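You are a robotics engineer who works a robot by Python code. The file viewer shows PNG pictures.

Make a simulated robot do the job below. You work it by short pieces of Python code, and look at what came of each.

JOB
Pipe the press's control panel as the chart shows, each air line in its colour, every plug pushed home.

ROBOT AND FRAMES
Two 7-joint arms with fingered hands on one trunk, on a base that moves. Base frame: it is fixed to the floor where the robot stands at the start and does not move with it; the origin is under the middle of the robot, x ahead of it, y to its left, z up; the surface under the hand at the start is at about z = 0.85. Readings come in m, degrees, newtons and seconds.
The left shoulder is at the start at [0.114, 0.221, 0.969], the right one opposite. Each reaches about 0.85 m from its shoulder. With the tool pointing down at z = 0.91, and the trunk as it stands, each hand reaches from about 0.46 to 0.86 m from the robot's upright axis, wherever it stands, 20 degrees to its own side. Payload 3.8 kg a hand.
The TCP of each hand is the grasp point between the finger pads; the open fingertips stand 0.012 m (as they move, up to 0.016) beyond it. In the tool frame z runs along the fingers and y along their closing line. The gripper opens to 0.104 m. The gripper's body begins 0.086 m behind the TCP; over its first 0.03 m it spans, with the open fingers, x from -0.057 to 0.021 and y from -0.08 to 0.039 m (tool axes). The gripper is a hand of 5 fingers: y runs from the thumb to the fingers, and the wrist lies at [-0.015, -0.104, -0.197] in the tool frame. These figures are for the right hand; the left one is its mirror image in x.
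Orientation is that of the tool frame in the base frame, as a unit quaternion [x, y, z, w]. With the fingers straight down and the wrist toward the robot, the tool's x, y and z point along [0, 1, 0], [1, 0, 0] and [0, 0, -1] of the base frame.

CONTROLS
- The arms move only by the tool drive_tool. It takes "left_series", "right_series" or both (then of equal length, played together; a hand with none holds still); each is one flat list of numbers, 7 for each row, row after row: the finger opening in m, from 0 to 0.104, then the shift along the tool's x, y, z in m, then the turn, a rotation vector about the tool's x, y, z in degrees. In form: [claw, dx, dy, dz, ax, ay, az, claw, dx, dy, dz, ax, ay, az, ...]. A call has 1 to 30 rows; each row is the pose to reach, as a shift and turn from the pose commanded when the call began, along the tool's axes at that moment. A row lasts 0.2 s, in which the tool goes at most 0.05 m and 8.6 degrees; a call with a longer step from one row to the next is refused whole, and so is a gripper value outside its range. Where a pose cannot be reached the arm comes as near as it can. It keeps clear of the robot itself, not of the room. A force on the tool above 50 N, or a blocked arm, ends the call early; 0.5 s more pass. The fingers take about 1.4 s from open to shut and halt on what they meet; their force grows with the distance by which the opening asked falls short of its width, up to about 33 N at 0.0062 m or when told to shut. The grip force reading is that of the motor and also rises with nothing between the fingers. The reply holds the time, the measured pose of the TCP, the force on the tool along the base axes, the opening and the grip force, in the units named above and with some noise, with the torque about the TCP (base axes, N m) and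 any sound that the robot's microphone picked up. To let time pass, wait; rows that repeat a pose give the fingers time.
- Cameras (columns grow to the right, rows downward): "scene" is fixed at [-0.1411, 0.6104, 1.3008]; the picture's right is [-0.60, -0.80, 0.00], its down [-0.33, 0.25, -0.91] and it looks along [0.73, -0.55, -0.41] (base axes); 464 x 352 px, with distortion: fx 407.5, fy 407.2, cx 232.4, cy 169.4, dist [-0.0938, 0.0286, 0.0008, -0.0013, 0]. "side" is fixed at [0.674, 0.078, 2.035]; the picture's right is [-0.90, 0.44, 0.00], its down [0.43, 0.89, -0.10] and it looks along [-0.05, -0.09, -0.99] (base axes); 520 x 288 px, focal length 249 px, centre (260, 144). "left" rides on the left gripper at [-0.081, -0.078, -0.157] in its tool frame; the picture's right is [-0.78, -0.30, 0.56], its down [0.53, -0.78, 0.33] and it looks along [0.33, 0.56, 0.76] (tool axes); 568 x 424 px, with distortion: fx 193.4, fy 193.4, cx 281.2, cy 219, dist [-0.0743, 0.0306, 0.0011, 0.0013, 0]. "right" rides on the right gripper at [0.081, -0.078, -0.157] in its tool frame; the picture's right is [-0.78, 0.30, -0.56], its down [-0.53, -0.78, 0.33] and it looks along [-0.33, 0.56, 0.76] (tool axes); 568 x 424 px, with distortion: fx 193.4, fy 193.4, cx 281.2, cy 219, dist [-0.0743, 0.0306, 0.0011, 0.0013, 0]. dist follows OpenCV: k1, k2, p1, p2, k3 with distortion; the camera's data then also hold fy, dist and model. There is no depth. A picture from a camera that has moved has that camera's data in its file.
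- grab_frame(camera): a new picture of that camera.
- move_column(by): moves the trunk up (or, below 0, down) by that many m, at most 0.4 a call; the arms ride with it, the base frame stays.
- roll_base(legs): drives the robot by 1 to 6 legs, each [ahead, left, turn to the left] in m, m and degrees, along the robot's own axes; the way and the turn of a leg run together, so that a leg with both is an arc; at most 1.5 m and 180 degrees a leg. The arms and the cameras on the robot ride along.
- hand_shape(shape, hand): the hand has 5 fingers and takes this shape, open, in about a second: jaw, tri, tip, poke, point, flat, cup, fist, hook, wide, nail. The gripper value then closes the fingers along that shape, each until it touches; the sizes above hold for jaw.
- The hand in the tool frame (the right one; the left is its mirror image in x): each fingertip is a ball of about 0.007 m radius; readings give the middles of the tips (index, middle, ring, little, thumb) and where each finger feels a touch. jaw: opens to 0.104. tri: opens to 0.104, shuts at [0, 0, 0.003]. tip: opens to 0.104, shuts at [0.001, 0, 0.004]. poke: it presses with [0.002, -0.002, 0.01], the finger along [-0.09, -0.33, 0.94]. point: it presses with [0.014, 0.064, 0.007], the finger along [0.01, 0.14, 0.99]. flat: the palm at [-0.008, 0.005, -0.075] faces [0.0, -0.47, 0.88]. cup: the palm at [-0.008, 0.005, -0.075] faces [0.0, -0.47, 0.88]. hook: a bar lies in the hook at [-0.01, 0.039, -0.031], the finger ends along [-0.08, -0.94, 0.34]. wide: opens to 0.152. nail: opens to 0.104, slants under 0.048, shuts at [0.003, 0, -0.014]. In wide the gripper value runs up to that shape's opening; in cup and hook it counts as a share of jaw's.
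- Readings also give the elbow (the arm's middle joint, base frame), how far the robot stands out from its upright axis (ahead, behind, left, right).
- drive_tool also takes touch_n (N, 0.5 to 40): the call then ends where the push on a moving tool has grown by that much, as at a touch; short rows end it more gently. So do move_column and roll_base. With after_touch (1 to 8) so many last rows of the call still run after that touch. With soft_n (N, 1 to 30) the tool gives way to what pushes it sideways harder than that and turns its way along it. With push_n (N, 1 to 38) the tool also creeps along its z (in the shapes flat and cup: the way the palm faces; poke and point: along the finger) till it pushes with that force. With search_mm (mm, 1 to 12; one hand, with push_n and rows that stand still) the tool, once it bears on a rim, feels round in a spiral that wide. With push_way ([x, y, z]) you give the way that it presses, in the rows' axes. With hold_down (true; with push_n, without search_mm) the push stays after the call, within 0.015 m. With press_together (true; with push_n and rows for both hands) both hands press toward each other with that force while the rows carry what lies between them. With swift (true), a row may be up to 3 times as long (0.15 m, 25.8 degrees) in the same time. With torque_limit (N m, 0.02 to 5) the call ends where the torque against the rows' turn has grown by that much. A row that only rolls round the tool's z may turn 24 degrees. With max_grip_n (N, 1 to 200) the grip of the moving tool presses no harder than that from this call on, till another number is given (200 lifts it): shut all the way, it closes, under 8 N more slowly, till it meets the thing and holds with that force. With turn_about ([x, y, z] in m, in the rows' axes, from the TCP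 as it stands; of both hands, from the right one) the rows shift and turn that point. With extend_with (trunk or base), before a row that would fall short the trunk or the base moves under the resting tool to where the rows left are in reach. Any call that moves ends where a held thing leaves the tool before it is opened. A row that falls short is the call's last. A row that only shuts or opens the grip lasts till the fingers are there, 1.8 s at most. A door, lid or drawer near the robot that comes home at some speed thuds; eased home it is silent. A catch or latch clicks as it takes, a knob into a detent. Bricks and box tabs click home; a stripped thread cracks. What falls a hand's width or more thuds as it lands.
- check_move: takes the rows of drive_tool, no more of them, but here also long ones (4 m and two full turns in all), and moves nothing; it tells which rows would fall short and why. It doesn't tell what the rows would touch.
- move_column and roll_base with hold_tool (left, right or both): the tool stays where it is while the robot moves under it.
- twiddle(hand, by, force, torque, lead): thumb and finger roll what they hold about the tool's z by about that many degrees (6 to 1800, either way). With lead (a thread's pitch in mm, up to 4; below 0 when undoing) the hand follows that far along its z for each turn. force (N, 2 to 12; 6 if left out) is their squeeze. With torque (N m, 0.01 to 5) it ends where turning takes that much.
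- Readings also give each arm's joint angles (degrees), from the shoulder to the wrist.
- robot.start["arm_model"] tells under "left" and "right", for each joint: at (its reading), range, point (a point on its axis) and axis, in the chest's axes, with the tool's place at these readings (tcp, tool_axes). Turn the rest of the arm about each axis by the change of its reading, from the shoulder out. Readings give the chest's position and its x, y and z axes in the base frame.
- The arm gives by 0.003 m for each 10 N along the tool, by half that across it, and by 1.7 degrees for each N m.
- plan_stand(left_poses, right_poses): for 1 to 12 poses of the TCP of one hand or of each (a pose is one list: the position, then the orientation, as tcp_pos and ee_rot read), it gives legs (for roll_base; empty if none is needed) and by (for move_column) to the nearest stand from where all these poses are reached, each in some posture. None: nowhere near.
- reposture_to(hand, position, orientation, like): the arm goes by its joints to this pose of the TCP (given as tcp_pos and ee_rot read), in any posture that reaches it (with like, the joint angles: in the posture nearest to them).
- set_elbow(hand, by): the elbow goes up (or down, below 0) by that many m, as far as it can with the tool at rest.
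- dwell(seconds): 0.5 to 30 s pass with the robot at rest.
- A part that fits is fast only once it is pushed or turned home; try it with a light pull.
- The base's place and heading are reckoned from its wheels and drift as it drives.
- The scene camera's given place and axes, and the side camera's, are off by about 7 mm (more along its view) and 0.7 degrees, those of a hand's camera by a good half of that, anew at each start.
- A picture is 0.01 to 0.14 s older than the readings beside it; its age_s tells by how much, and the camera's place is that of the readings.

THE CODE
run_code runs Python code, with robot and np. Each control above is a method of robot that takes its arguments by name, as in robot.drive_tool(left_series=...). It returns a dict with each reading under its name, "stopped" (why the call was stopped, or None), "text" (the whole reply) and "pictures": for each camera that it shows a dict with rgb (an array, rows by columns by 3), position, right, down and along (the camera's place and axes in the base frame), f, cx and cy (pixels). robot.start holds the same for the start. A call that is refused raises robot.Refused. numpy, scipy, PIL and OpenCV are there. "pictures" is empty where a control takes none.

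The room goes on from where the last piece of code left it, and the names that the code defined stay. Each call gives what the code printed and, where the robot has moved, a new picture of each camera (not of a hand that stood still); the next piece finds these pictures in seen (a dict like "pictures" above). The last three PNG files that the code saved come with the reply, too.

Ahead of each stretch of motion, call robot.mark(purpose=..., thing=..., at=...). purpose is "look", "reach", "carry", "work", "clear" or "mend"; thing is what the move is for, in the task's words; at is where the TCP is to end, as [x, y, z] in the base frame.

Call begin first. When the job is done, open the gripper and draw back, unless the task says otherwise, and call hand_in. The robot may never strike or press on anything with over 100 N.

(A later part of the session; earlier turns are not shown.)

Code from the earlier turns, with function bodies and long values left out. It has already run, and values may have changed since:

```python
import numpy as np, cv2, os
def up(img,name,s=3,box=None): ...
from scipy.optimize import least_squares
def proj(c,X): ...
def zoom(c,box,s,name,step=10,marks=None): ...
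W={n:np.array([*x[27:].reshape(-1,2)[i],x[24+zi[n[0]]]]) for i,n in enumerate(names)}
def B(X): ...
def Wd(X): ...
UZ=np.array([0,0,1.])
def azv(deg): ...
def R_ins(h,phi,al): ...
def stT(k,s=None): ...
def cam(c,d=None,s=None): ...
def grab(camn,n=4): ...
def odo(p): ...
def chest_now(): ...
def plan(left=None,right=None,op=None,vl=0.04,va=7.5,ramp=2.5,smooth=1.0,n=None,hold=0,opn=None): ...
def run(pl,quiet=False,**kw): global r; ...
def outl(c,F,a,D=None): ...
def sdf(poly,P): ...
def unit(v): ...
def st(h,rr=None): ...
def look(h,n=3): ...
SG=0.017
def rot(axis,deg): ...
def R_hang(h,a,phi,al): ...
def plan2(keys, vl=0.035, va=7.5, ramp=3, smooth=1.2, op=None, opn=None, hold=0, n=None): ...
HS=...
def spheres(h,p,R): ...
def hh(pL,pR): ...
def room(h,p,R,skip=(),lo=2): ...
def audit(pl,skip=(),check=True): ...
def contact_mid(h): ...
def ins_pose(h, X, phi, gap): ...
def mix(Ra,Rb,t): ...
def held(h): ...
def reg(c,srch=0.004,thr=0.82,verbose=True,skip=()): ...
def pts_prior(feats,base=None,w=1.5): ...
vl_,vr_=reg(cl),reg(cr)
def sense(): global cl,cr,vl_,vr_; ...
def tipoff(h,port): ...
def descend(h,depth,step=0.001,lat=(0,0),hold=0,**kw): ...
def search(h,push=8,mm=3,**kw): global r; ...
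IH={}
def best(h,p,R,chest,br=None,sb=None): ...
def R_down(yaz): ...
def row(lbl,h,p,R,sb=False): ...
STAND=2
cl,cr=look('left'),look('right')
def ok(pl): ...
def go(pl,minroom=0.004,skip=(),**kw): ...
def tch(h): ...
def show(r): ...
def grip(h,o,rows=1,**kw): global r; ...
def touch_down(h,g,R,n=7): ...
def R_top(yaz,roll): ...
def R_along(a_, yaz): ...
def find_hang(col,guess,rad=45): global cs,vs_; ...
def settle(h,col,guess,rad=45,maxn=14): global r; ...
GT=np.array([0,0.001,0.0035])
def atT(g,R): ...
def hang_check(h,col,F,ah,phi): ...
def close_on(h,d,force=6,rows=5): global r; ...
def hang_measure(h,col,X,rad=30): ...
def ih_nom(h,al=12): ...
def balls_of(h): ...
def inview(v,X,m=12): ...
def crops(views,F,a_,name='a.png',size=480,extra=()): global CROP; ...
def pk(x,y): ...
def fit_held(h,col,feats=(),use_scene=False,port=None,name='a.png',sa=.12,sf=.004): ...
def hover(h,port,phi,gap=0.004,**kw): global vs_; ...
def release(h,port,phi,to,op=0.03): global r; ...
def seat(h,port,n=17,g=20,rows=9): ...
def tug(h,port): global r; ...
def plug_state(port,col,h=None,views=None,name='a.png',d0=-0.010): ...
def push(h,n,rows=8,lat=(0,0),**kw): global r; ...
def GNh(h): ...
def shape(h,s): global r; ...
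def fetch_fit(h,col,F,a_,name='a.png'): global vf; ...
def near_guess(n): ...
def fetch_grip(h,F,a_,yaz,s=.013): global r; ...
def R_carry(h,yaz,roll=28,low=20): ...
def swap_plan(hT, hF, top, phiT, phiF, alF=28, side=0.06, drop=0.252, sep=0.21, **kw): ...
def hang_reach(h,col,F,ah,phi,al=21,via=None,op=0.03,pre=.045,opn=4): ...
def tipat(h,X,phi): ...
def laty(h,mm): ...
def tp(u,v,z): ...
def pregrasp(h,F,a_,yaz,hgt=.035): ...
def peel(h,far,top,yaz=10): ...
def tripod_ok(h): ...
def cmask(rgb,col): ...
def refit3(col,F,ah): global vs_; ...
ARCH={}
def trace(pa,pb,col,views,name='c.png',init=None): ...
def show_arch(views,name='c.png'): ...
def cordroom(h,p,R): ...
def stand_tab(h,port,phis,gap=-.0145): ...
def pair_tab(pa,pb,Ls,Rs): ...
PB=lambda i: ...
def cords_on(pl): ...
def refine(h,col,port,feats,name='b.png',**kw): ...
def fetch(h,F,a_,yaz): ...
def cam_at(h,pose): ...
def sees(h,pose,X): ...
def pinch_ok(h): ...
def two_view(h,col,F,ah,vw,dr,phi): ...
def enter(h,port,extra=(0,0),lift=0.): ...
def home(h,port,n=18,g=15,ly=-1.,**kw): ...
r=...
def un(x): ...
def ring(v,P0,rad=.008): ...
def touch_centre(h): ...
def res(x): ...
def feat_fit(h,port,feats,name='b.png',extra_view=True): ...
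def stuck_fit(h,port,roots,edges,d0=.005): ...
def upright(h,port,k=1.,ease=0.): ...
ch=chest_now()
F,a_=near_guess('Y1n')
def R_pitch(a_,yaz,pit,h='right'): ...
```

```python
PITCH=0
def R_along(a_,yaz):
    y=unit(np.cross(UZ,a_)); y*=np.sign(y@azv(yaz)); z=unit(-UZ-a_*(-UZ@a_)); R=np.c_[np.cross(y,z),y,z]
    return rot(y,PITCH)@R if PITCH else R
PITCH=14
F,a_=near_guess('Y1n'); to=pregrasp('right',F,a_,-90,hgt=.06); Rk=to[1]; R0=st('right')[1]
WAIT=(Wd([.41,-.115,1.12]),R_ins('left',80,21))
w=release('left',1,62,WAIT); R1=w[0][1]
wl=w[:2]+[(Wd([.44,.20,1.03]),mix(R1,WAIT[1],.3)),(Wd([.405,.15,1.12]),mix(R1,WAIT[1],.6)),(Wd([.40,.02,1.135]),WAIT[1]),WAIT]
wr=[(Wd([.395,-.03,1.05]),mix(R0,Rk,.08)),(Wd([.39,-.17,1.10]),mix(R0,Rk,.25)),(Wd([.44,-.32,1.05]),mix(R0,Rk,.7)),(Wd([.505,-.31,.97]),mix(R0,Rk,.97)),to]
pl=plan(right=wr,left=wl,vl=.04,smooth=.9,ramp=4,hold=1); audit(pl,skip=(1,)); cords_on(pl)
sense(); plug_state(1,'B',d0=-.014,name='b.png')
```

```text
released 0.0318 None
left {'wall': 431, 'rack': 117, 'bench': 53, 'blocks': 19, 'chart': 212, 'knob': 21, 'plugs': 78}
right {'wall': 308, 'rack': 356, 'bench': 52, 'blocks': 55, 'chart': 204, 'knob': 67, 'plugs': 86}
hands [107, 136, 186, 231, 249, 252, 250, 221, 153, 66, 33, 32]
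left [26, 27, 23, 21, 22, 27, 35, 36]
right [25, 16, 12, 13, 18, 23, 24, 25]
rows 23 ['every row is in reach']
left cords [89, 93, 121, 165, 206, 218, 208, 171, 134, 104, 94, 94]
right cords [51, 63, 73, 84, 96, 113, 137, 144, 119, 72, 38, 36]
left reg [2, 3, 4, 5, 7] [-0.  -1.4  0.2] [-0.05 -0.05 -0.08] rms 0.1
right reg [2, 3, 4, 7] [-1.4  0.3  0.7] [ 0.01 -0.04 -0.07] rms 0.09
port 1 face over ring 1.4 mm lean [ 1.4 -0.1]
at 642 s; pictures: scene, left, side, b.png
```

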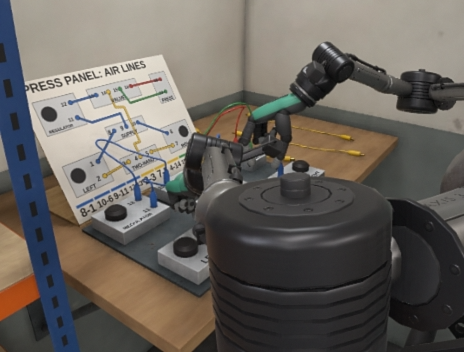

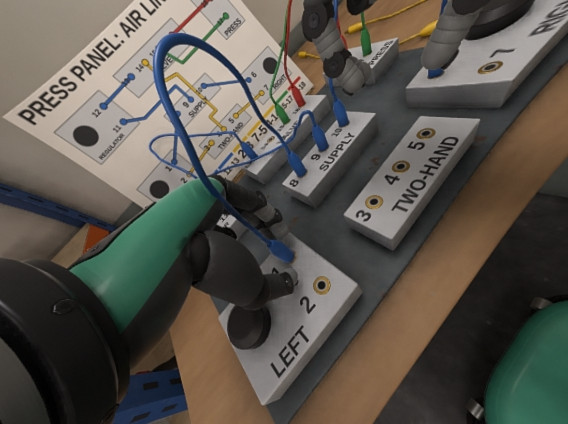

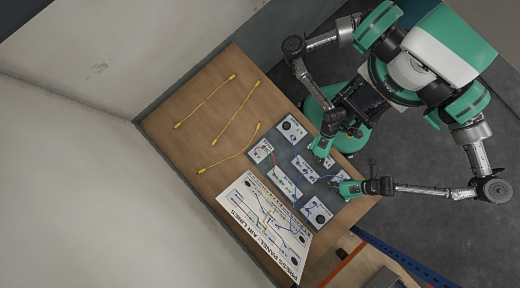

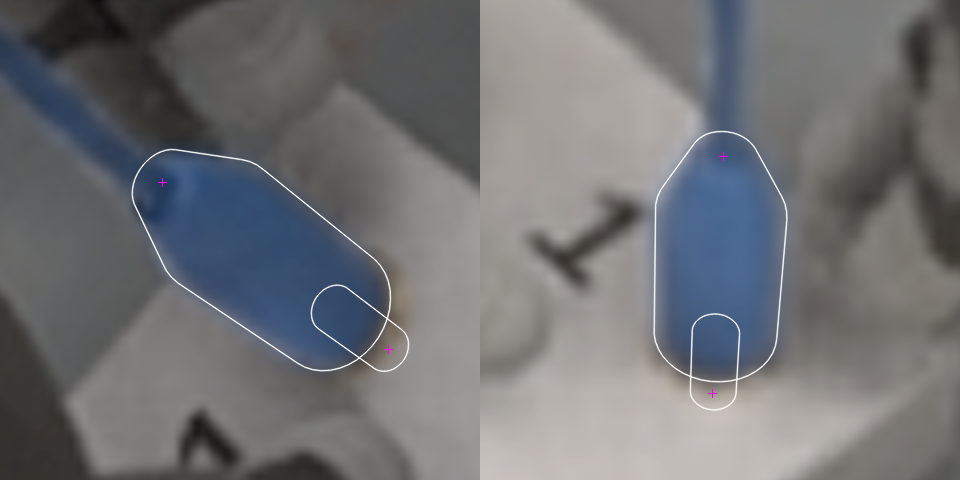

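```python
p,R=st('left'); g=W['p1']+UZ*.0185; d=g-p-R@GT; print((R.T@d*1e3).round(1))
robot.mark(purpose='work',thing='plug into port 1',at=odo(p+d-UZ*.002))
close_on('left',d,force=12,rows=4); z0=st('left')[0][2]
push('left',14,6,max_grip_n=14); print('sank',(z0-st('left')[0][2])*1e3)
p,R=st('left'); run(({'left':[(p+UZ*.003,R),(p+UZ*.006,R)]},{'left':[0.,0.]}),quiet=True); print(B(r['left_force']))
w=release('left',1,62,WAIT)
sense(); plug_state(1,'B',d0=-.014,name='b.png')
```

```text
[-1.3  2.5 -2.2]
t 645.9 
left: B[0.4535 0.1449 0.9127] F[ 1.5 -1.4 -0.2] op 0.0064 ff 12.0 q[103, 68, -105, 118, 71, -38, 32] elb[0.13 0.46 1.15] touch [[-5.2, 4.8, 2.4], [4.6, 6.4, 3.8], None, None, [0.9, -5.7, 3.5]]
right: B[0.4248 0.0045 0.9795] F[-0.8 -0.8 -0.9] op 0.0299 ff 0.1 q[77, 35, -66, 116, 55, -76, 62] elb[ 0.25 -0.39  1.07]
tips [[-9.0, 7.4, 3.6], [8.8, 8.7, 3.3], [0.2, -12.0, 2.5]]
t 647.2 
left: B[0.4548 0.1456 0.9095] F[-0.6 -0.2 14.2] op 0.0063 ff 14.3 q[102, 68, -105, 118, 70, -36, 33] elb[0.13 0.46 1.15] touch [[-5.4, 4.8, 2.6], [5.1, 6.2, 5.1], None, None, [-0.1, -6.6, 3.1]]
right: B[0.4246 0.0038 0.9806] F[-0.3  0.2  0.5] op 0.0299 ff 0.0 q[77, 35, -66, 116, 55, -76, 62] elb[ 0.25 -0.39  1.07]
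sank 3.1999999999999806
[ 0.0022 -1.6763  4.4   ]
released 0.0319 None
left reg [2, 3, 4, 5, 7] [-0.1 -1.   0.8] [-0.04 -0.04  0.  ] rms 0.1
right reg [2, 3, 4, 7] [-1.3  0.3  0.7] [ 0.01 -0.05 -0.06] rms 0.09
port 1 face over ring -0.2 mm lean [0.4 0.1]
at 650 s; pictures: scene, left, side, b.png
```

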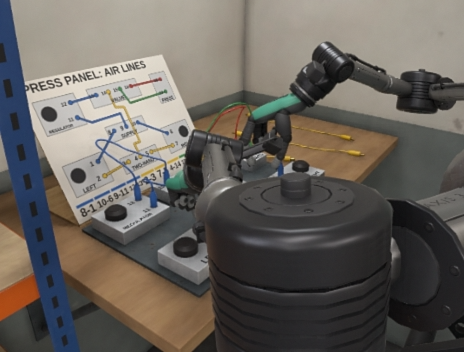

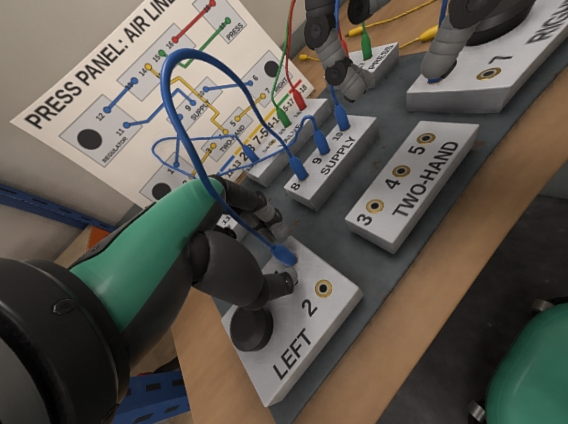

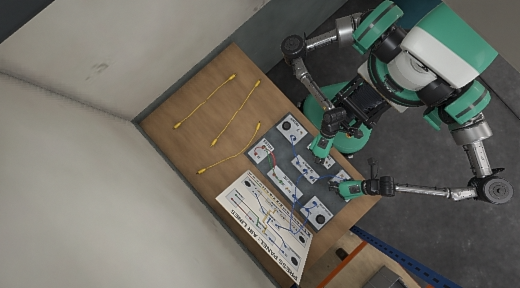

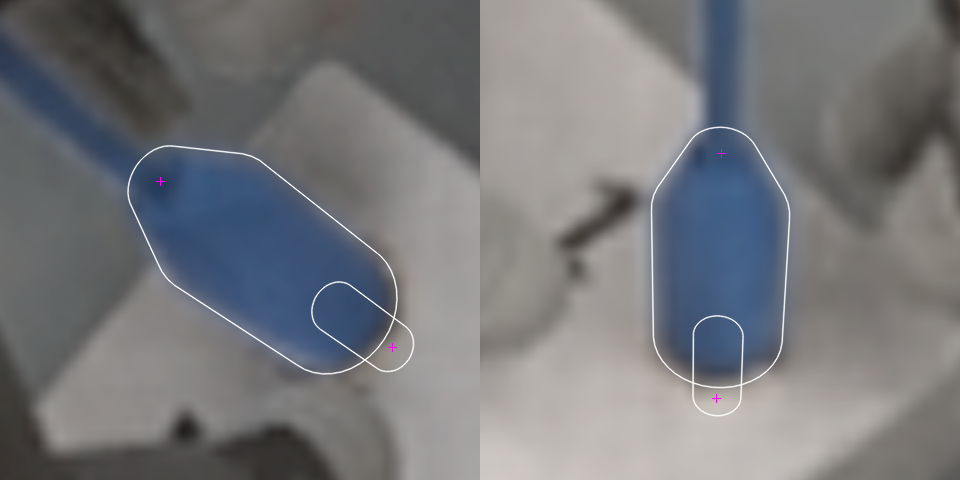

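```python
plug_state(8,'B',d0=-.014,name='c.png'); plug_state(9,'B',d0=-.014,views=[vl_]); plug_state(10,'B',d0=-.014,views=[vl_])
F,a_=near_guess('Y1n'); R0=st('right')[1]; R1=w[0][1]
WAIT=(Wd([.405,-.095,1.125]),R_ins('left',80,21))
wl=w[:2]+[(Wd([.44,.20,1.03]),mix(R1,WAIT[1],.3)),(Wd([.405,.15,1.12]),mix(R1,WAIT[1],.6)),(Wd([.40,.02,1.135]),WAIT[1]),WAIT]
wr=[(Wd([.405,-.03,1.055]),mix(R0,Rk,.08)),(Wd([.41,-.17,1.11]),mix(R0,Rk,.25)),(Wd([.455,-.32,1.055]),mix(R0,Rk,.7)),(Wd([.508,-.31,.97]),mix(R0,Rk,.97)),to]
pl=plan(right=wr,left=wl,vl=.04,smooth=.9,ramp=4,hold=1); cords_on(pl)
robot.mark(purpose='reach',thing='plug of a yellow air line',at=odo(to[0]-UZ*.06))
go(pl,skip=(1,),minroom=0)
shape('right','nail'); sense()
F,a_=fetch_fit('right','Y',F,a_)
```

```text
port 8 face over ring 0.4 mm lean [ 1.8 -1.3]
port 9 face over ring -0.0 mm lean [-0.2 -2.1]
port 10 face over ring 0.0 mm lean [ 1.6 -0.3]
left cords [89, 93, 120, 162, 202, 218, 211, 181, 145, 116, 105, 104]
right cords [50, 59, 66, 75, 88, 109, 132, 142, 119, 72, 38, 36]
left room {'blocks': 23, 'knob': 25}
t 655.1 
left: B[ 0.4047 -0.0945  1.1206] F[-1.2 -0.7 -0.6] op 0.0319 ff 0.0 q[125, 30, -92, 110, 86, -64, 82] elb[0.23 0.33 1.27]
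right: B[ 0.5209 -0.2971  0.9049] F[-0.2  0.3 -0.7] op 0.0299 ff 0.0 q[71, 44, -66, 98, 34, -111, 126] elb[ 0.21 -0.42  1.06]
left miss [-0.3  0.5 -4.4] 0.83
right miss [-0.2 -2.   1.7] 0.47
left reg [2, 3, 4, 5, 7] [ 0.4 -2.  -0.5] [ 0.03  0.02 -0.06] rms 0.06
right no ports
plug [ 0.5196 -0.2953  0.858 ] az -154.5 in tool [-4.5 -4.5 61.8]
at 659 s; pictures: scene, right, left, side, c.png, a.png
```

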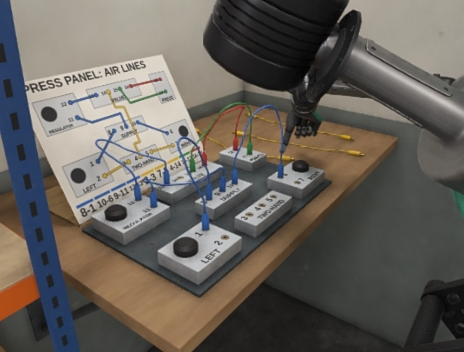

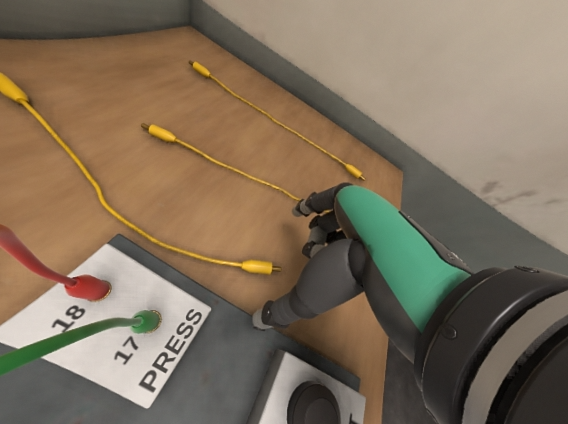

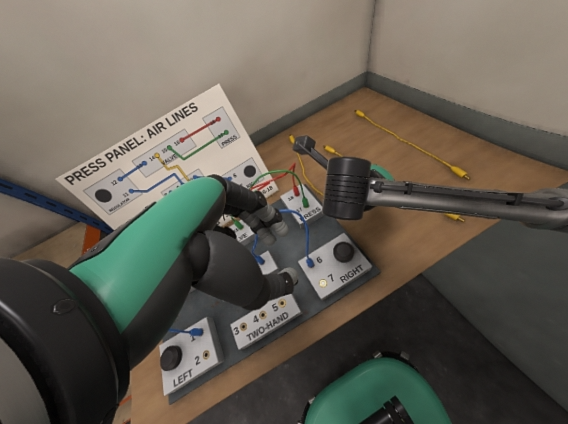

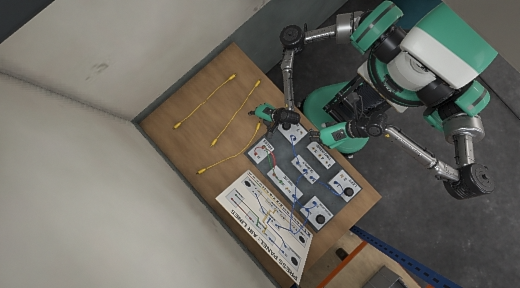

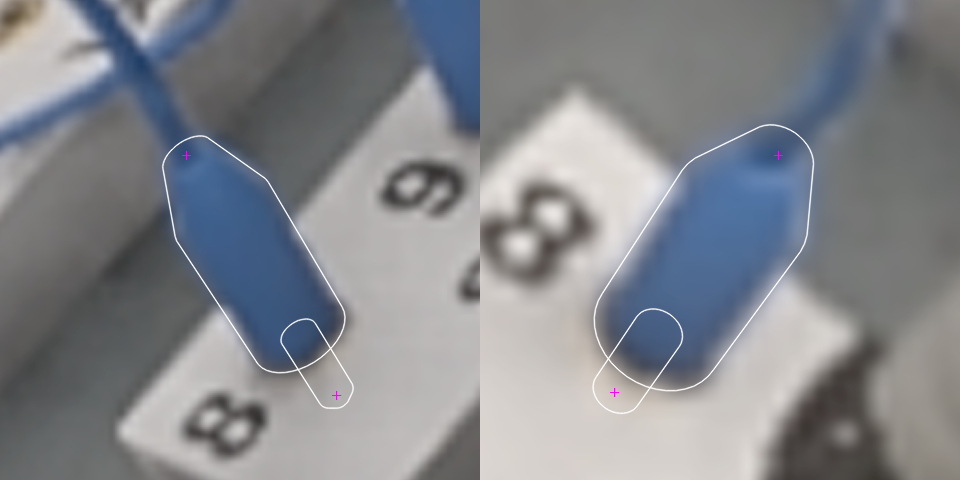

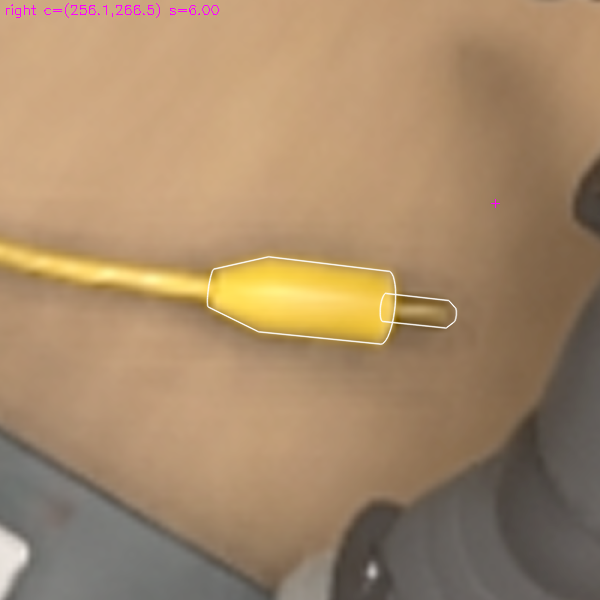

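```python
ch=chest_now()
for PITCH in (0,6,10,14):
    p,R=pregrasp('right',F,a_,-90,hgt=0); X,rad=spheres('right',p,R)
    print(PITCH,{k:int(v*1e3) for k,v in room('right',p,R).items() if v<.06},{k:int(1e3*(np.linalg.norm(X[:,None]-C[None],axis=2)-rad[:,None]).min()) for k,C in ARCH.items()},best('right',p,R,ch,-1,False)[:2])
plug_state(17,'G',d0=-.014,views=[vr_],name='b.png'); plug_state(18,'R',d0=-.014,views=[vr_],name='c.png')
```

```text
0 {'bench': -6, 'blocks': 33, 'knob': 54} {(12, 13): 232, (9, 11): 170, (16, 18): -1, (15, 17): 4, (10, 6): 9} (np.float64(20.355657868181737), array([  97.,   42., -106.,   89.,   56.,  -89.,  117.]))
6 {'bench': -6, 'blocks': 31, 'knob': 51} {(12, 13): 246, (9, 11): 178, (16, 18): 14, (15, 17): 19, (10, 6): 20} (np.float64(18.92919119975391), array([  98.,   45., -109.,   94.,   53.,  -85.,  123.]))
10 {'bench': -6, 'blocks': 30, 'knob': 49} {(12, 13): 255, (9, 11): 183, (16, 18): 26, (15, 17): 30, (10, 6): 29} (np.float64(17.42953333429655), array([  99.,   47., -110.,   97.,   51.,  -82.,  127.]))
14 {'bench': -7, 'blocks': 29, 'knob': 46} {(12, 13): 265, (9, 11): 189, (16, 18): 38, (15, 17): 42, (10, 6): 38} (np.float64(15.49914446577551), array([ 100.,   49., -112.,   99.,   48.,  -79.,  131.]))
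port 17 face over ring -3.3 mm lean [-6.1 -2.3]
port 18 face over ring -2.1 mm lean [0.2 0.4]
at 659 s; pictures: b.png, c.png
```

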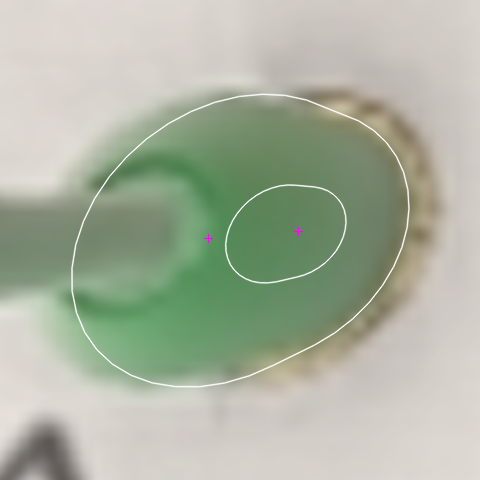

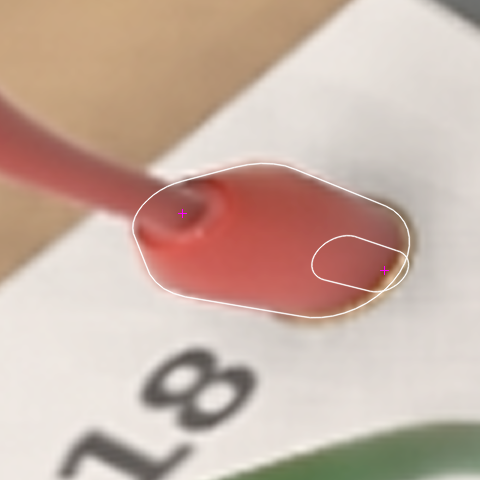

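```python
PITCH=12
got=fetch('right',F,a_,-90); print(got,pinch_ok('right')); PITCH=0
p,R=st('right'); Rt=R_carry('right',10)
wp=[(Wd(X),mix(R,Rt,t)) for X,t in (([.54,-.305,.98],.03),([.59,-.35,1.12],.25),([.615,-.38,1.26],.6),([.53,-.365,1.36],.87),([.425,-.30,1.40],1))]
pl=plan(right=wp,vl=.028,ramp=6); audit(pl); cords_on(pl)
```

```text
op 0.0258
touch [-0.1  1.9 -0.3] [ 0.2 -1.1  0.5]
t 669.7 
left: B[ 0.4054 -0.0941  1.1215] F[-0.1 -0.8  0.2] op 0.0319 ff 0.1 q[125, 30, -92, 110, 86, -64, 82] elb[0.24 0.32 1.27]
right: B[ 0.5308 -0.2898  0.8421] F[ 0.1 -1.   2.9] op 0.01 ff 5.3 q[67, 48, -70, 98, 31, -93, 115] elb[ 0.19 -0.44  1.05] touch [[3.0, 8.6, -13.3], None, None, None, [2.7, -8.4, -13.6]]
t 671.1 
left: B[ 0.4058 -0.0942  1.1214] F[ 0.6 -0.2 -0.2] op 0.0319 ff 0.1 q[125, 30, -92, 110, 86, -64, 82] elb[0.24 0.32 1.27]
right: B[ 0.531  -0.2893  0.8764] F[-0.1 -0.2 -0.6] op 0.0096 ff 2.9 q[69, 48, -68, 100, 33, -97, 113] elb[ 0.2  -0.44  1.06] touch [[2.8, 5.7, -13.4], None, None, None, [3.4, -7.4, -14.0]]
True True
right {'wall': 262, 'rack': 533, 'bench': 26, 'blocks': 41, 'chart': 188, 'knob': 58, 'plugs': 81}
hands [76, 73, 72, 83, 105, 132, 158, 171, 190, 180, 160, 148, 137, 139, 142]
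right [32, 30, 30, 32, 35, 36, 34, 28, 26, 26]
rows 30 ['every row is in reach']
right cords [41, 49, 75, 104, 115, 143, 182, 228, 275, 315, 352, 372, 375, 381, 384]
at 671 s; pictures: scene, right, side
```

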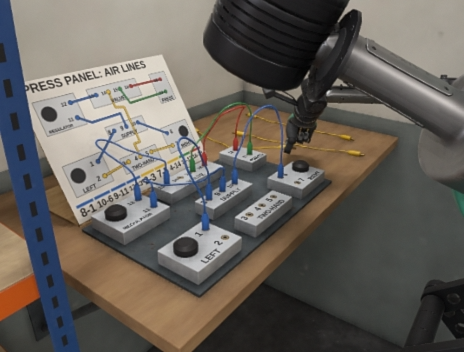

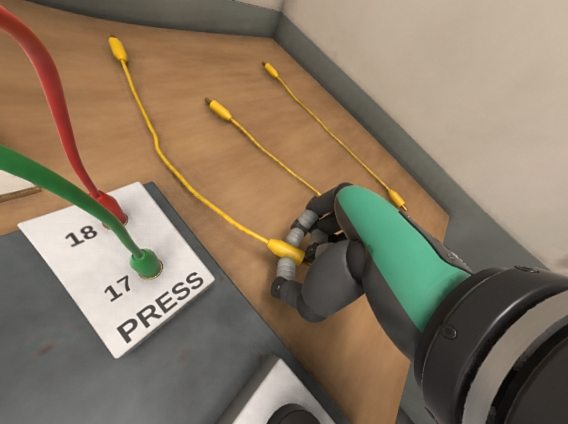

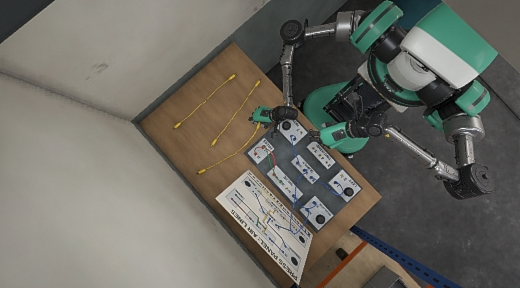

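```python
robot.mark(purpose='carry',thing='yellow air line for 4-14',at=odo(wp[-1][0]))
go(pl,minroom=.012)
F,ah=hang_measure('left','Y',Wd([.427,-.248,1.07]),rad=30); up(cl['rgb'],'c.png',2)
```

```text
right room {'bench': 26}
t 677.5 
left: B[ 0.4058 -0.0942  1.1213] F[ 0.7 -0.3  0.2] op 0.0319 ff 0.1 q[125, 30, -92, 110, 86, -64, 82] elb[0.24 0.32 1.28]
right: B[ 0.4276 -0.3012  1.3986] F[-0.9 -0.1 -0.8] op 0.0083 ff 3.0 q[122, 52, -48, 101, 61, -103, 21] elb[ 0.18 -0.46  1.25] touch [[1.0, 5.0, -9.3], None, None, None, [1.7, -8.6, -8.6]]
right miss [ 2.6 -1.2 -1.4] 0.22
settled after 8 [391.  180.7] t 686.0
left reg [2, 3, 4, 5, 7] [ 0.4 -2.1 -0.6] [ 0.03  0.02 -0.06] rms 0.06
right no ports
blob [ 0.4411 -0.2752  1.0542] score 2.9
face [ 0.4416 -0.2753  1.041 ] [ 0.0631 -0.0808 -0.9947]
at 686 s; pictures: scene, right, side, b.png, c.png
```

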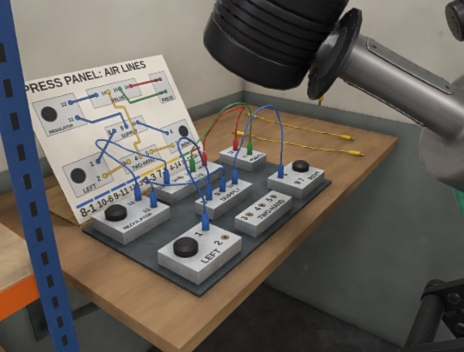

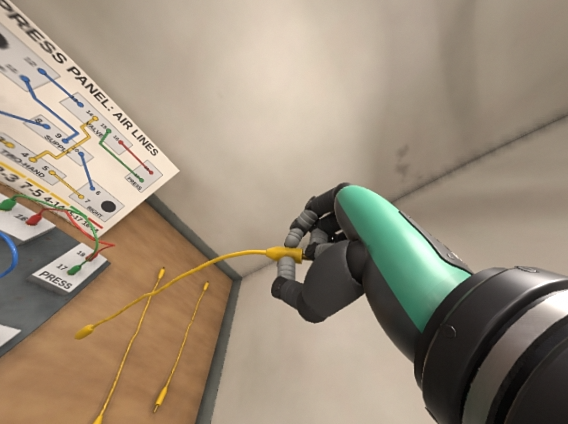

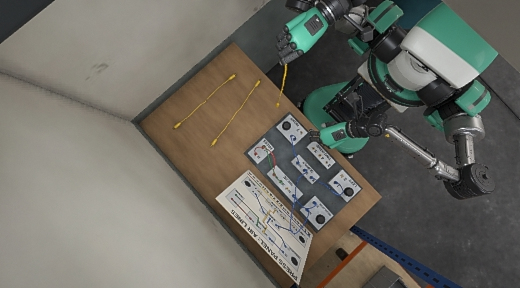

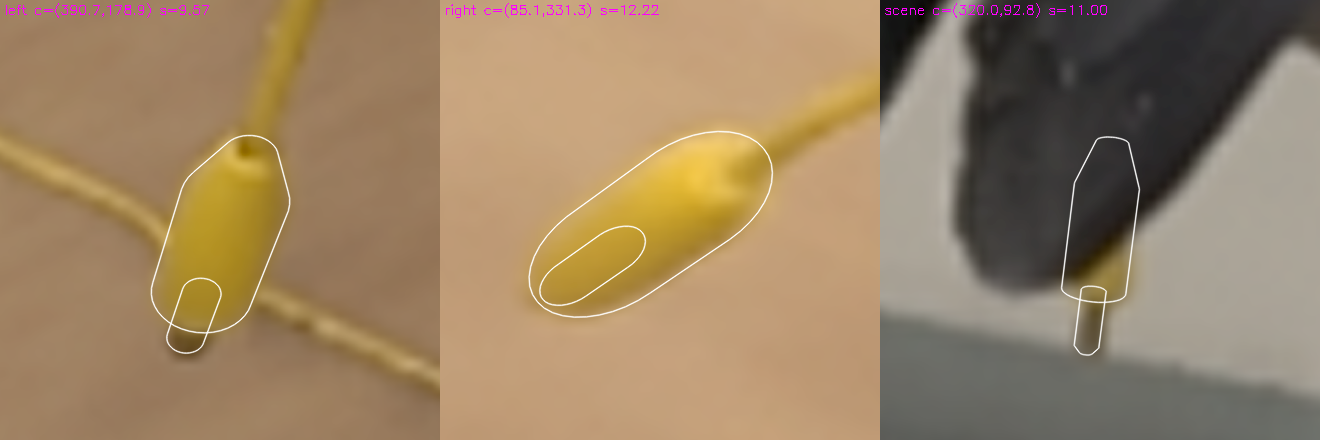

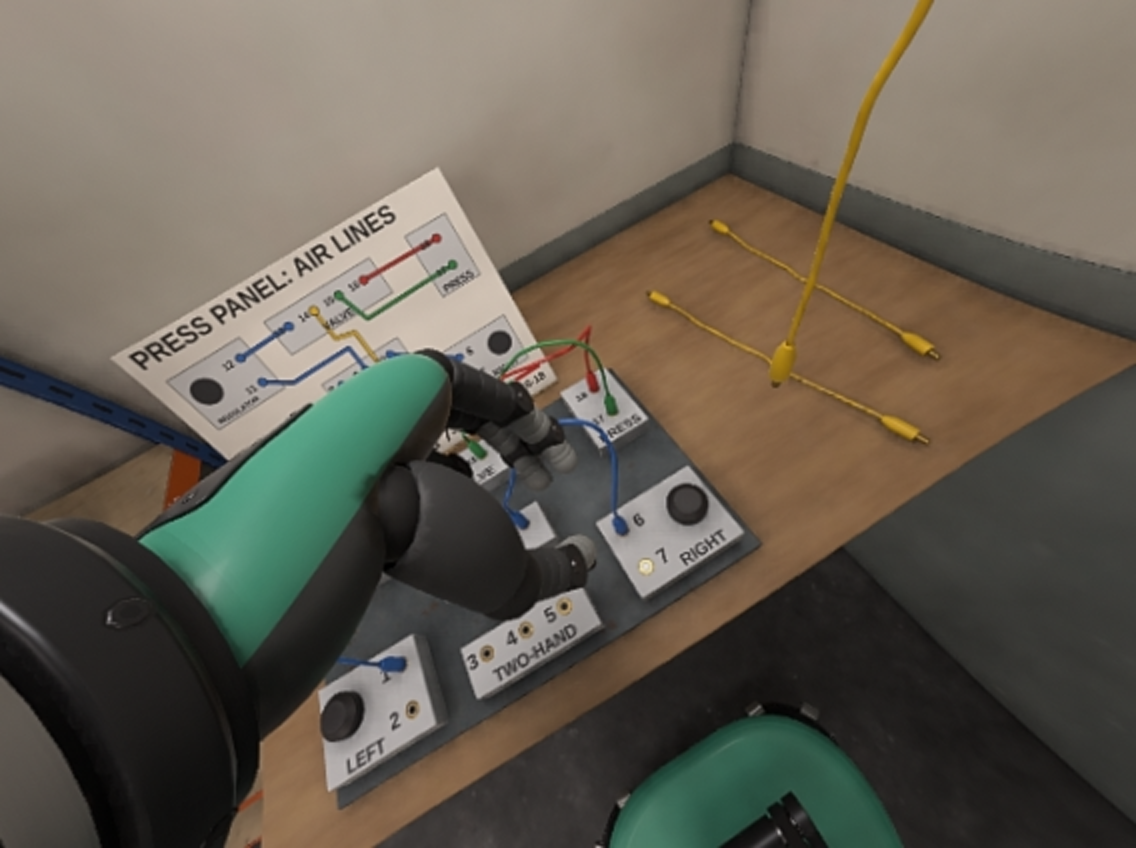

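```python
ah=unit(ah*.6-UZ*.4); Rg=R_hang('left',ah,78,21); g=F-ah*SG
via=[(Wd([.425,-.175,1.105]),mix(st('left')[1],Rg,.6))]
pl=plan(left=via+[atT(g+azv(78)*.045,Rg),atT(g,Rg)]); audit(pl); cords_on(pl)
F2,a2,d=hang_reach('left','Y',F,ah,78,via=via)
```

```text
left {'wall': 399, 'rack': 366, 'bench': 209, 'blocks': 177, 'chart': 297, 'knob': 161, 'plugs': 166}
hands [142, 143, 138, 131]
left [37, 31, 21]
rows 8 ['every row is in reach']
left cords [99, 79, 55, 79]
t 688.5 
left: B[ 0.4391 -0.2733  1.0604] F[-0.2 -0.2  0.8] op 0.0319 ff 0.0 q[116, -2, -96, 81, 74, -56, 89] elb[0.28 0.16 1.24]
right: B[ 0.4268 -0.3013  1.3995] F[-0.7 -0.4  0.2] op 0.0081 ff 3.1 q[122, 52, -48, 101, 61, -103, 20] elb[ 0.18 -0.46  1.25] touch [[1.5, 5.0, -9.3], None, None, None, [2.4, -7.9, -10.2]]
left miss [-1.  -0.4 -0.7] 0.21
left reg [4, 5, 7] [ 1.1 -0.8 -0.3] [ 0.03  0.   -0.02] rms 0.05
right no ports
plug vs pinch: out -0.9 y -0.9 up -0.1 moved [-0.4  0.8 -0. ]
at 689 s; pictures: scene, left, side, a.png
```

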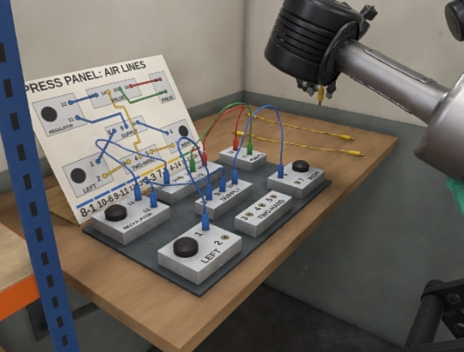

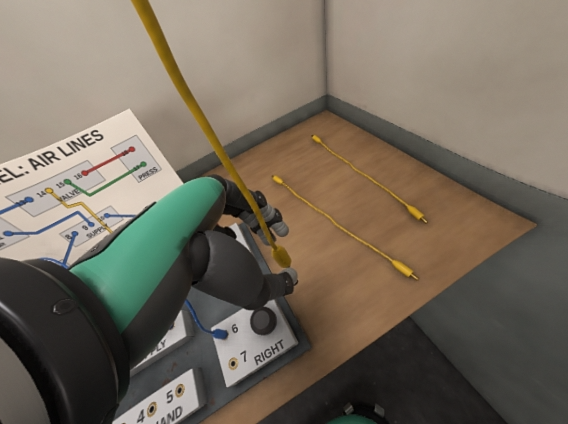

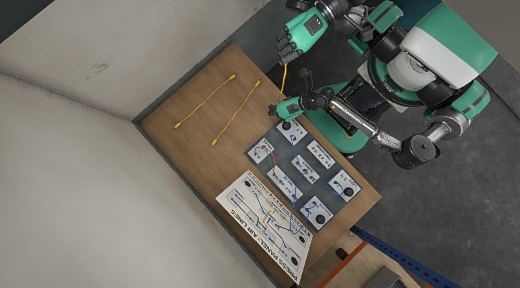

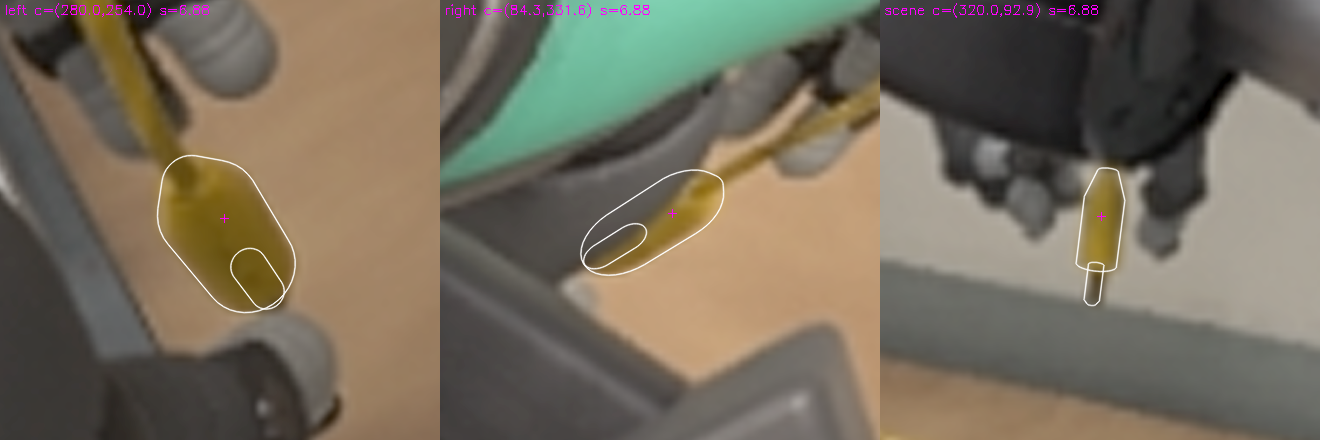

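```python
close_on('left',d+azv(78)*.001,rows=6)
ih_nom('left'); sense(); vs_=cam(grab('scene',4)); fit_held('left','Y',use_scene=True)
if tripod_ok('left'):
    print(touch_centre('left')*1e3)
    pl,e=swap_plan('left','right',[.445,-.175,1.345],80,-85,side=.05,drop=.258); audit(pl); cords_on(pl)
```

```text
t 691.8 
left: B[ 0.4397 -0.2706  1.0619] F[-0.4  0.3 -0.1] op 0.0061 ff 6.0 q[114, -1, -92, 82, 71, -59, 88] elb[0.28 0.16 1.23] touch [[-6.0, 3.7, 1.8], [6.6, 4.2, 4.4], None, None, [0.3, -7.8, 3.2]]
right: B[ 0.4277 -0.3024  1.3987] F[ 0.5  0.4 -0.3] op 0.0081 ff 3.0 q[124, 53, -50, 101, 62, -103, 21] elb[ 0.17 -0.46  1.25] touch [[1.0, 5.1, -9.2], None, None, None, [2.2, -7.4, -9.7]]
tips [[-9.7, 5.1, 4.2], [9.4, 8.0, 4.1], [0.5, -13.0, 1.7]]
left reg [4, 5, 7] [ 0.4 -1.   0.4] [ 0.01 -0.01 -0.02] rms 0.1
right no ports
left grip pt [ 0.5 -0.6  3.5] dir in tool [ 0.258 -0.028  0.966] world [-0.013 -0.144 -0.99 ] tip-port  []
[ 0.4247 -0.175   3.1333]
left {'wall': 402, 'rack': 394, 'bench': 211, 'blocks': 179, 'chart': 303, 'knob': 164, 'plugs': 178}
right {'wall': 238, 'rack': 586, 'bench': 221, 'blocks': 187, 'chart': 312, 'knob': 169, 'plugs': 164}
hands [127, 93, 95, 90, 101, 110, 101, 90, 96]
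left [23, 33, 39, 35, 24, 14]
right [27, 35, 39, 33, 26, 24]
rows 17 ['every row is in reach']
left cords [80, 82, 105, 131, 165, 203, 243, 281, 292]
right cords [382, 357, 324, 292, 252, 200, 145, 94, 80]
at 692 s; pictures: scene, left, side, a.png
```

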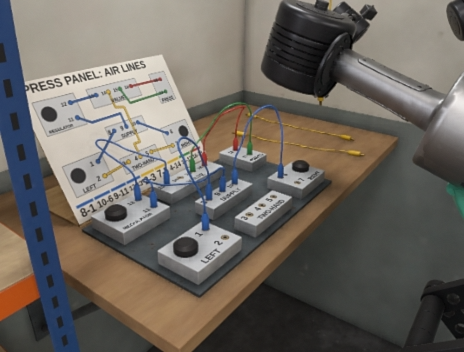

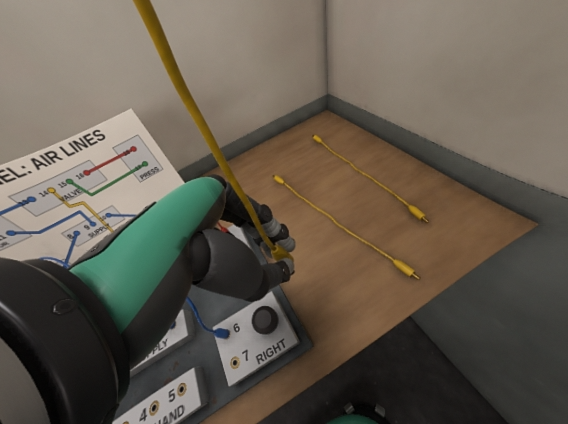

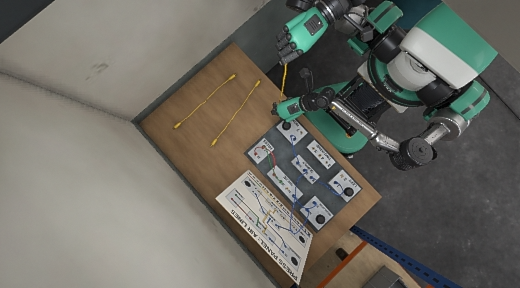

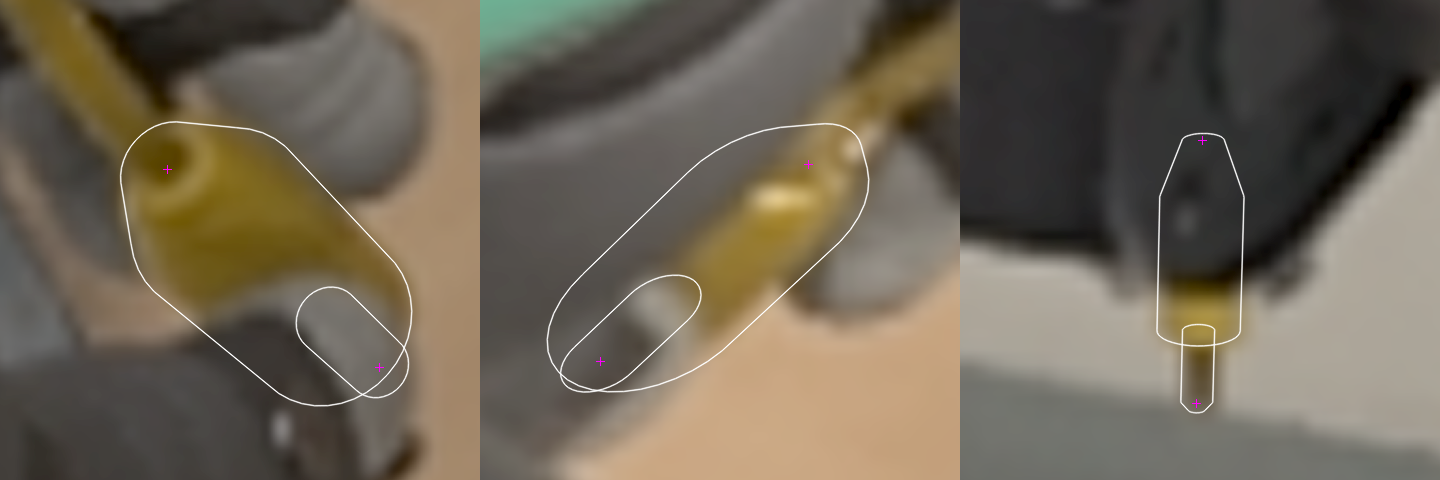

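```python
pl,e=swap_plan('left','right',[.44,-.155,1.345],80,-85,side=.05,drop=.258); cords_on(pl)
robot.mark(purpose='carry',thing='yellow air line for 4-14',at=odo(e)); go(pl)
if tripod_ok('left'):
    robot.mark(purpose='reach',thing='second plug of the yellow air line',at=odo(Wd([.445,-.19,1.075])))
    shape('right','tri')
    F,ah=hang_measure('right','Y',Wd([.445,-.192,1.075]),rad=28); F,ah=refit3('Y',F,ah); ARV=[vr_,vs_,cam(grab('side',4))]; zoom(cl,(235,200,325,290),7,'c.png')
```

```text
left cords [80, 81, 104, 129, 164, 202, 241, 279, 290]
right cords [382, 356, 322, 287, 245, 191, 134, 82, 67]
t 695.6 
left: B[ 0.4394 -0.1546  1.3451] F[-0.5 -0.4 -0.2] op 0.006 ff 5.2 q[136, 3, -74, 58, 96, -85, 59] elb[0.23 0.19 1.34] touch [[-4.9, 3.1, 2.2], [6.1, 3.4, 4.2], None, None, [0.6, -8.2, 3.0]]
right: B[ 0.4307 -0.2012  1.0729] F[0.2 0.2 0.2] op 0.0084 ff 2.3 q[78, 75, -52, 122, 88, -64, 52] elb[ 0.1  -0.51  1.13] touch [[0.8, 4.8, -8.9], None, None, None, [1.3, -8.5, -8.7]]
left miss [-0.6  0.4  0.1] 0.5
right miss [-0.7 -1.4  0. ] 0.35
settled after 3 [279.4 241.4] t 700.0
left reg [7] [ 1.1 -0.9  0. ] [ 0.06  0.01 -0.01] rms 0.06
right reg [3, 5, 7] [-0.1 -0.4 -0.8] [-0.02  0.01 -0.03] rms 0.05
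blob [ 0.4404 -0.1941  1.0781] score 0.7
face [ 0.4452 -0.1949  1.0564] [ 0.0745 -0.0941 -0.9928]
face [ 0.4436 -0.1951  1.0602] [ 0.0865 -0.0929 -0.9919]
at 710 s; pictures: scene, right, left, side, b.png, c.png
```

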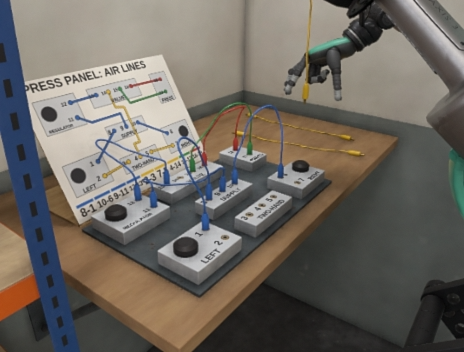

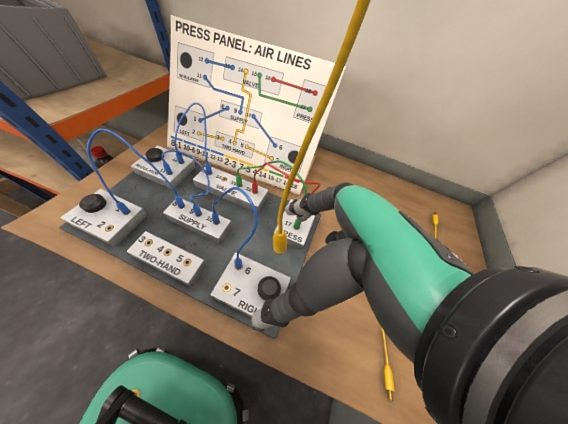

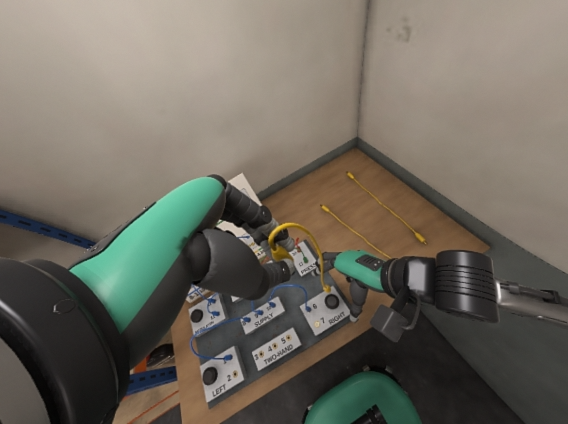

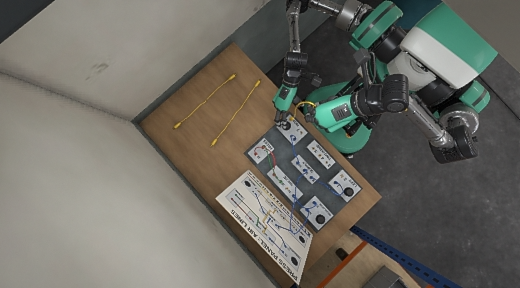

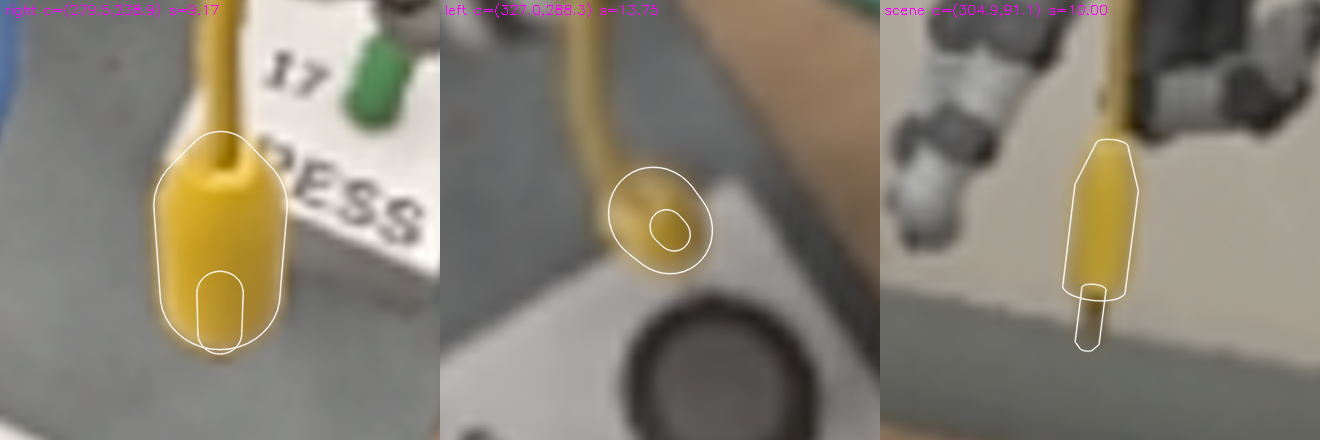

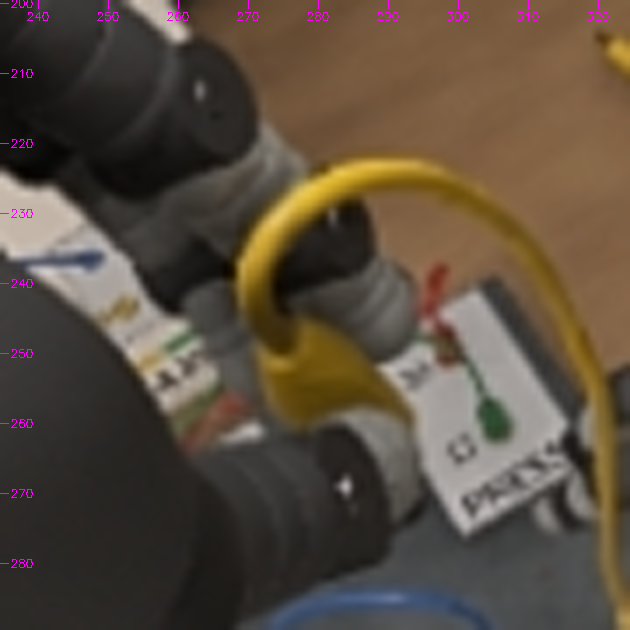

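```python
ah=unit(ah*.6-UZ*.4)
F2,a2,d=hang_reach('right','Y',F,ah,-85,pre=.006,opn=5)
def sub(C): return C[np.round(np.linspace(0,60,9)).astype(int)][1:-1]
trace(8,1,'B',ARV); trace(9,11,'B',ARV,init=sub(ARCH[(9,11)])); trace(10,6,'B',ARV,init=sub(ARCH[(10,6)])); trace(16,18,'R',ARV,init=sub(ARCH[(16,18)]))
trace(15,17,'G',ARV[:2],init=Wd(np.array([[.636,-.04,.958],[.63,-.07,.985],[.615,-.105,1.005],[.60,-.14,1.022],[.585,-.175,1.022],[.58,-.197,.995],[.584,-.2,.958]])));show_arch(ARV)
```

```text
t 713.3 
left: B[ 0.4389 -0.154   1.3439] F[-0.1  0.7 -0.4] op 0.0048 ff 4.6 q[136, 3, -74, 58, 96, -85, 59] elb[0.23 0.19 1.34] touch [[-4.8, 3.3, 1.7], [6.3, 4.1, 3.4], None, None, [1.7, -7.3, 3.3]]
right: B[ 0.4429 -0.1955  1.0812] F[-1.5 -0.6 -0.1] op 0.0307 ff 0.0 q[83, 68, -54, 122, 78, -73, 53] elb[ 0.13 -0.5   1.13]
right miss [ 1.2 -0.2  0.7] 0.29
left reg [7] [ 1.1 -0.9  0. ] [ 0.06  0.01 -0.01] rms 0.06
right reg [2, 3, 4, 5, 7] [-1.  -1.3 -0.4] [-0.01 -0.02 -0.09] rms 0.07
plug vs pinch: out 1.8 y 1.9 up 0.4 moved [ 2.   1.4 -0. ]
8 1 cost 17.1 [[0.521, 0.052, 0.92], [0.521, 0.066, 0.971], [0.518, 0.091, 1.018], [0.516, 0.135, 1.043], [0.485, 0.163, 1.018], [0.465, 0.148, 0.972], [0.456, 0.143, 0.92]]
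9 11 cost 45.7 [[0.521, 0.007, 0.92], [0.557, -0.003, 0.952], [0.599, 0.023, 0.947], [0.622, 0.05, 0.908], [0.642, 0.094, 0.9], [0.628, 0.131, 0.932], [0.59, 0.142, 0.92]]
10 6 cost 34.9 [[0.521, -0.038, 0.92], [0.521, -0.054, 0.969], [0.518, -0.082, 1.014], [0.503, -0.117, 1.047], [0.48, -0.149, 1.021], [0.463, -0.138, 0.972], [0.456, -0.128, 0.92]]
16 18 cost 131.7 [[0.636, -0.072, 0.92], [0.631, -0.084, 0.971], [0.61, -0.113, 1.01], [0.588, -0.156, 1.021], [0.61, -0.199, 1.009], [0.637, -0.206, 0.97], [0.634, -0.198, 0.92]]
15 17 cost 106.4 [[0.636, -0.029, 0.92], [0.638, -0.062, 0.959], [0.634, -0.107, 0.992], [0.606, -0.132, 1.029], [0.593, -0.177, 1.023], [0.599, -0.191, 0.973], [0.588, -0.198, 0.92]]
at 713 s; pictures: scene, right, side, a.png, c.png
```

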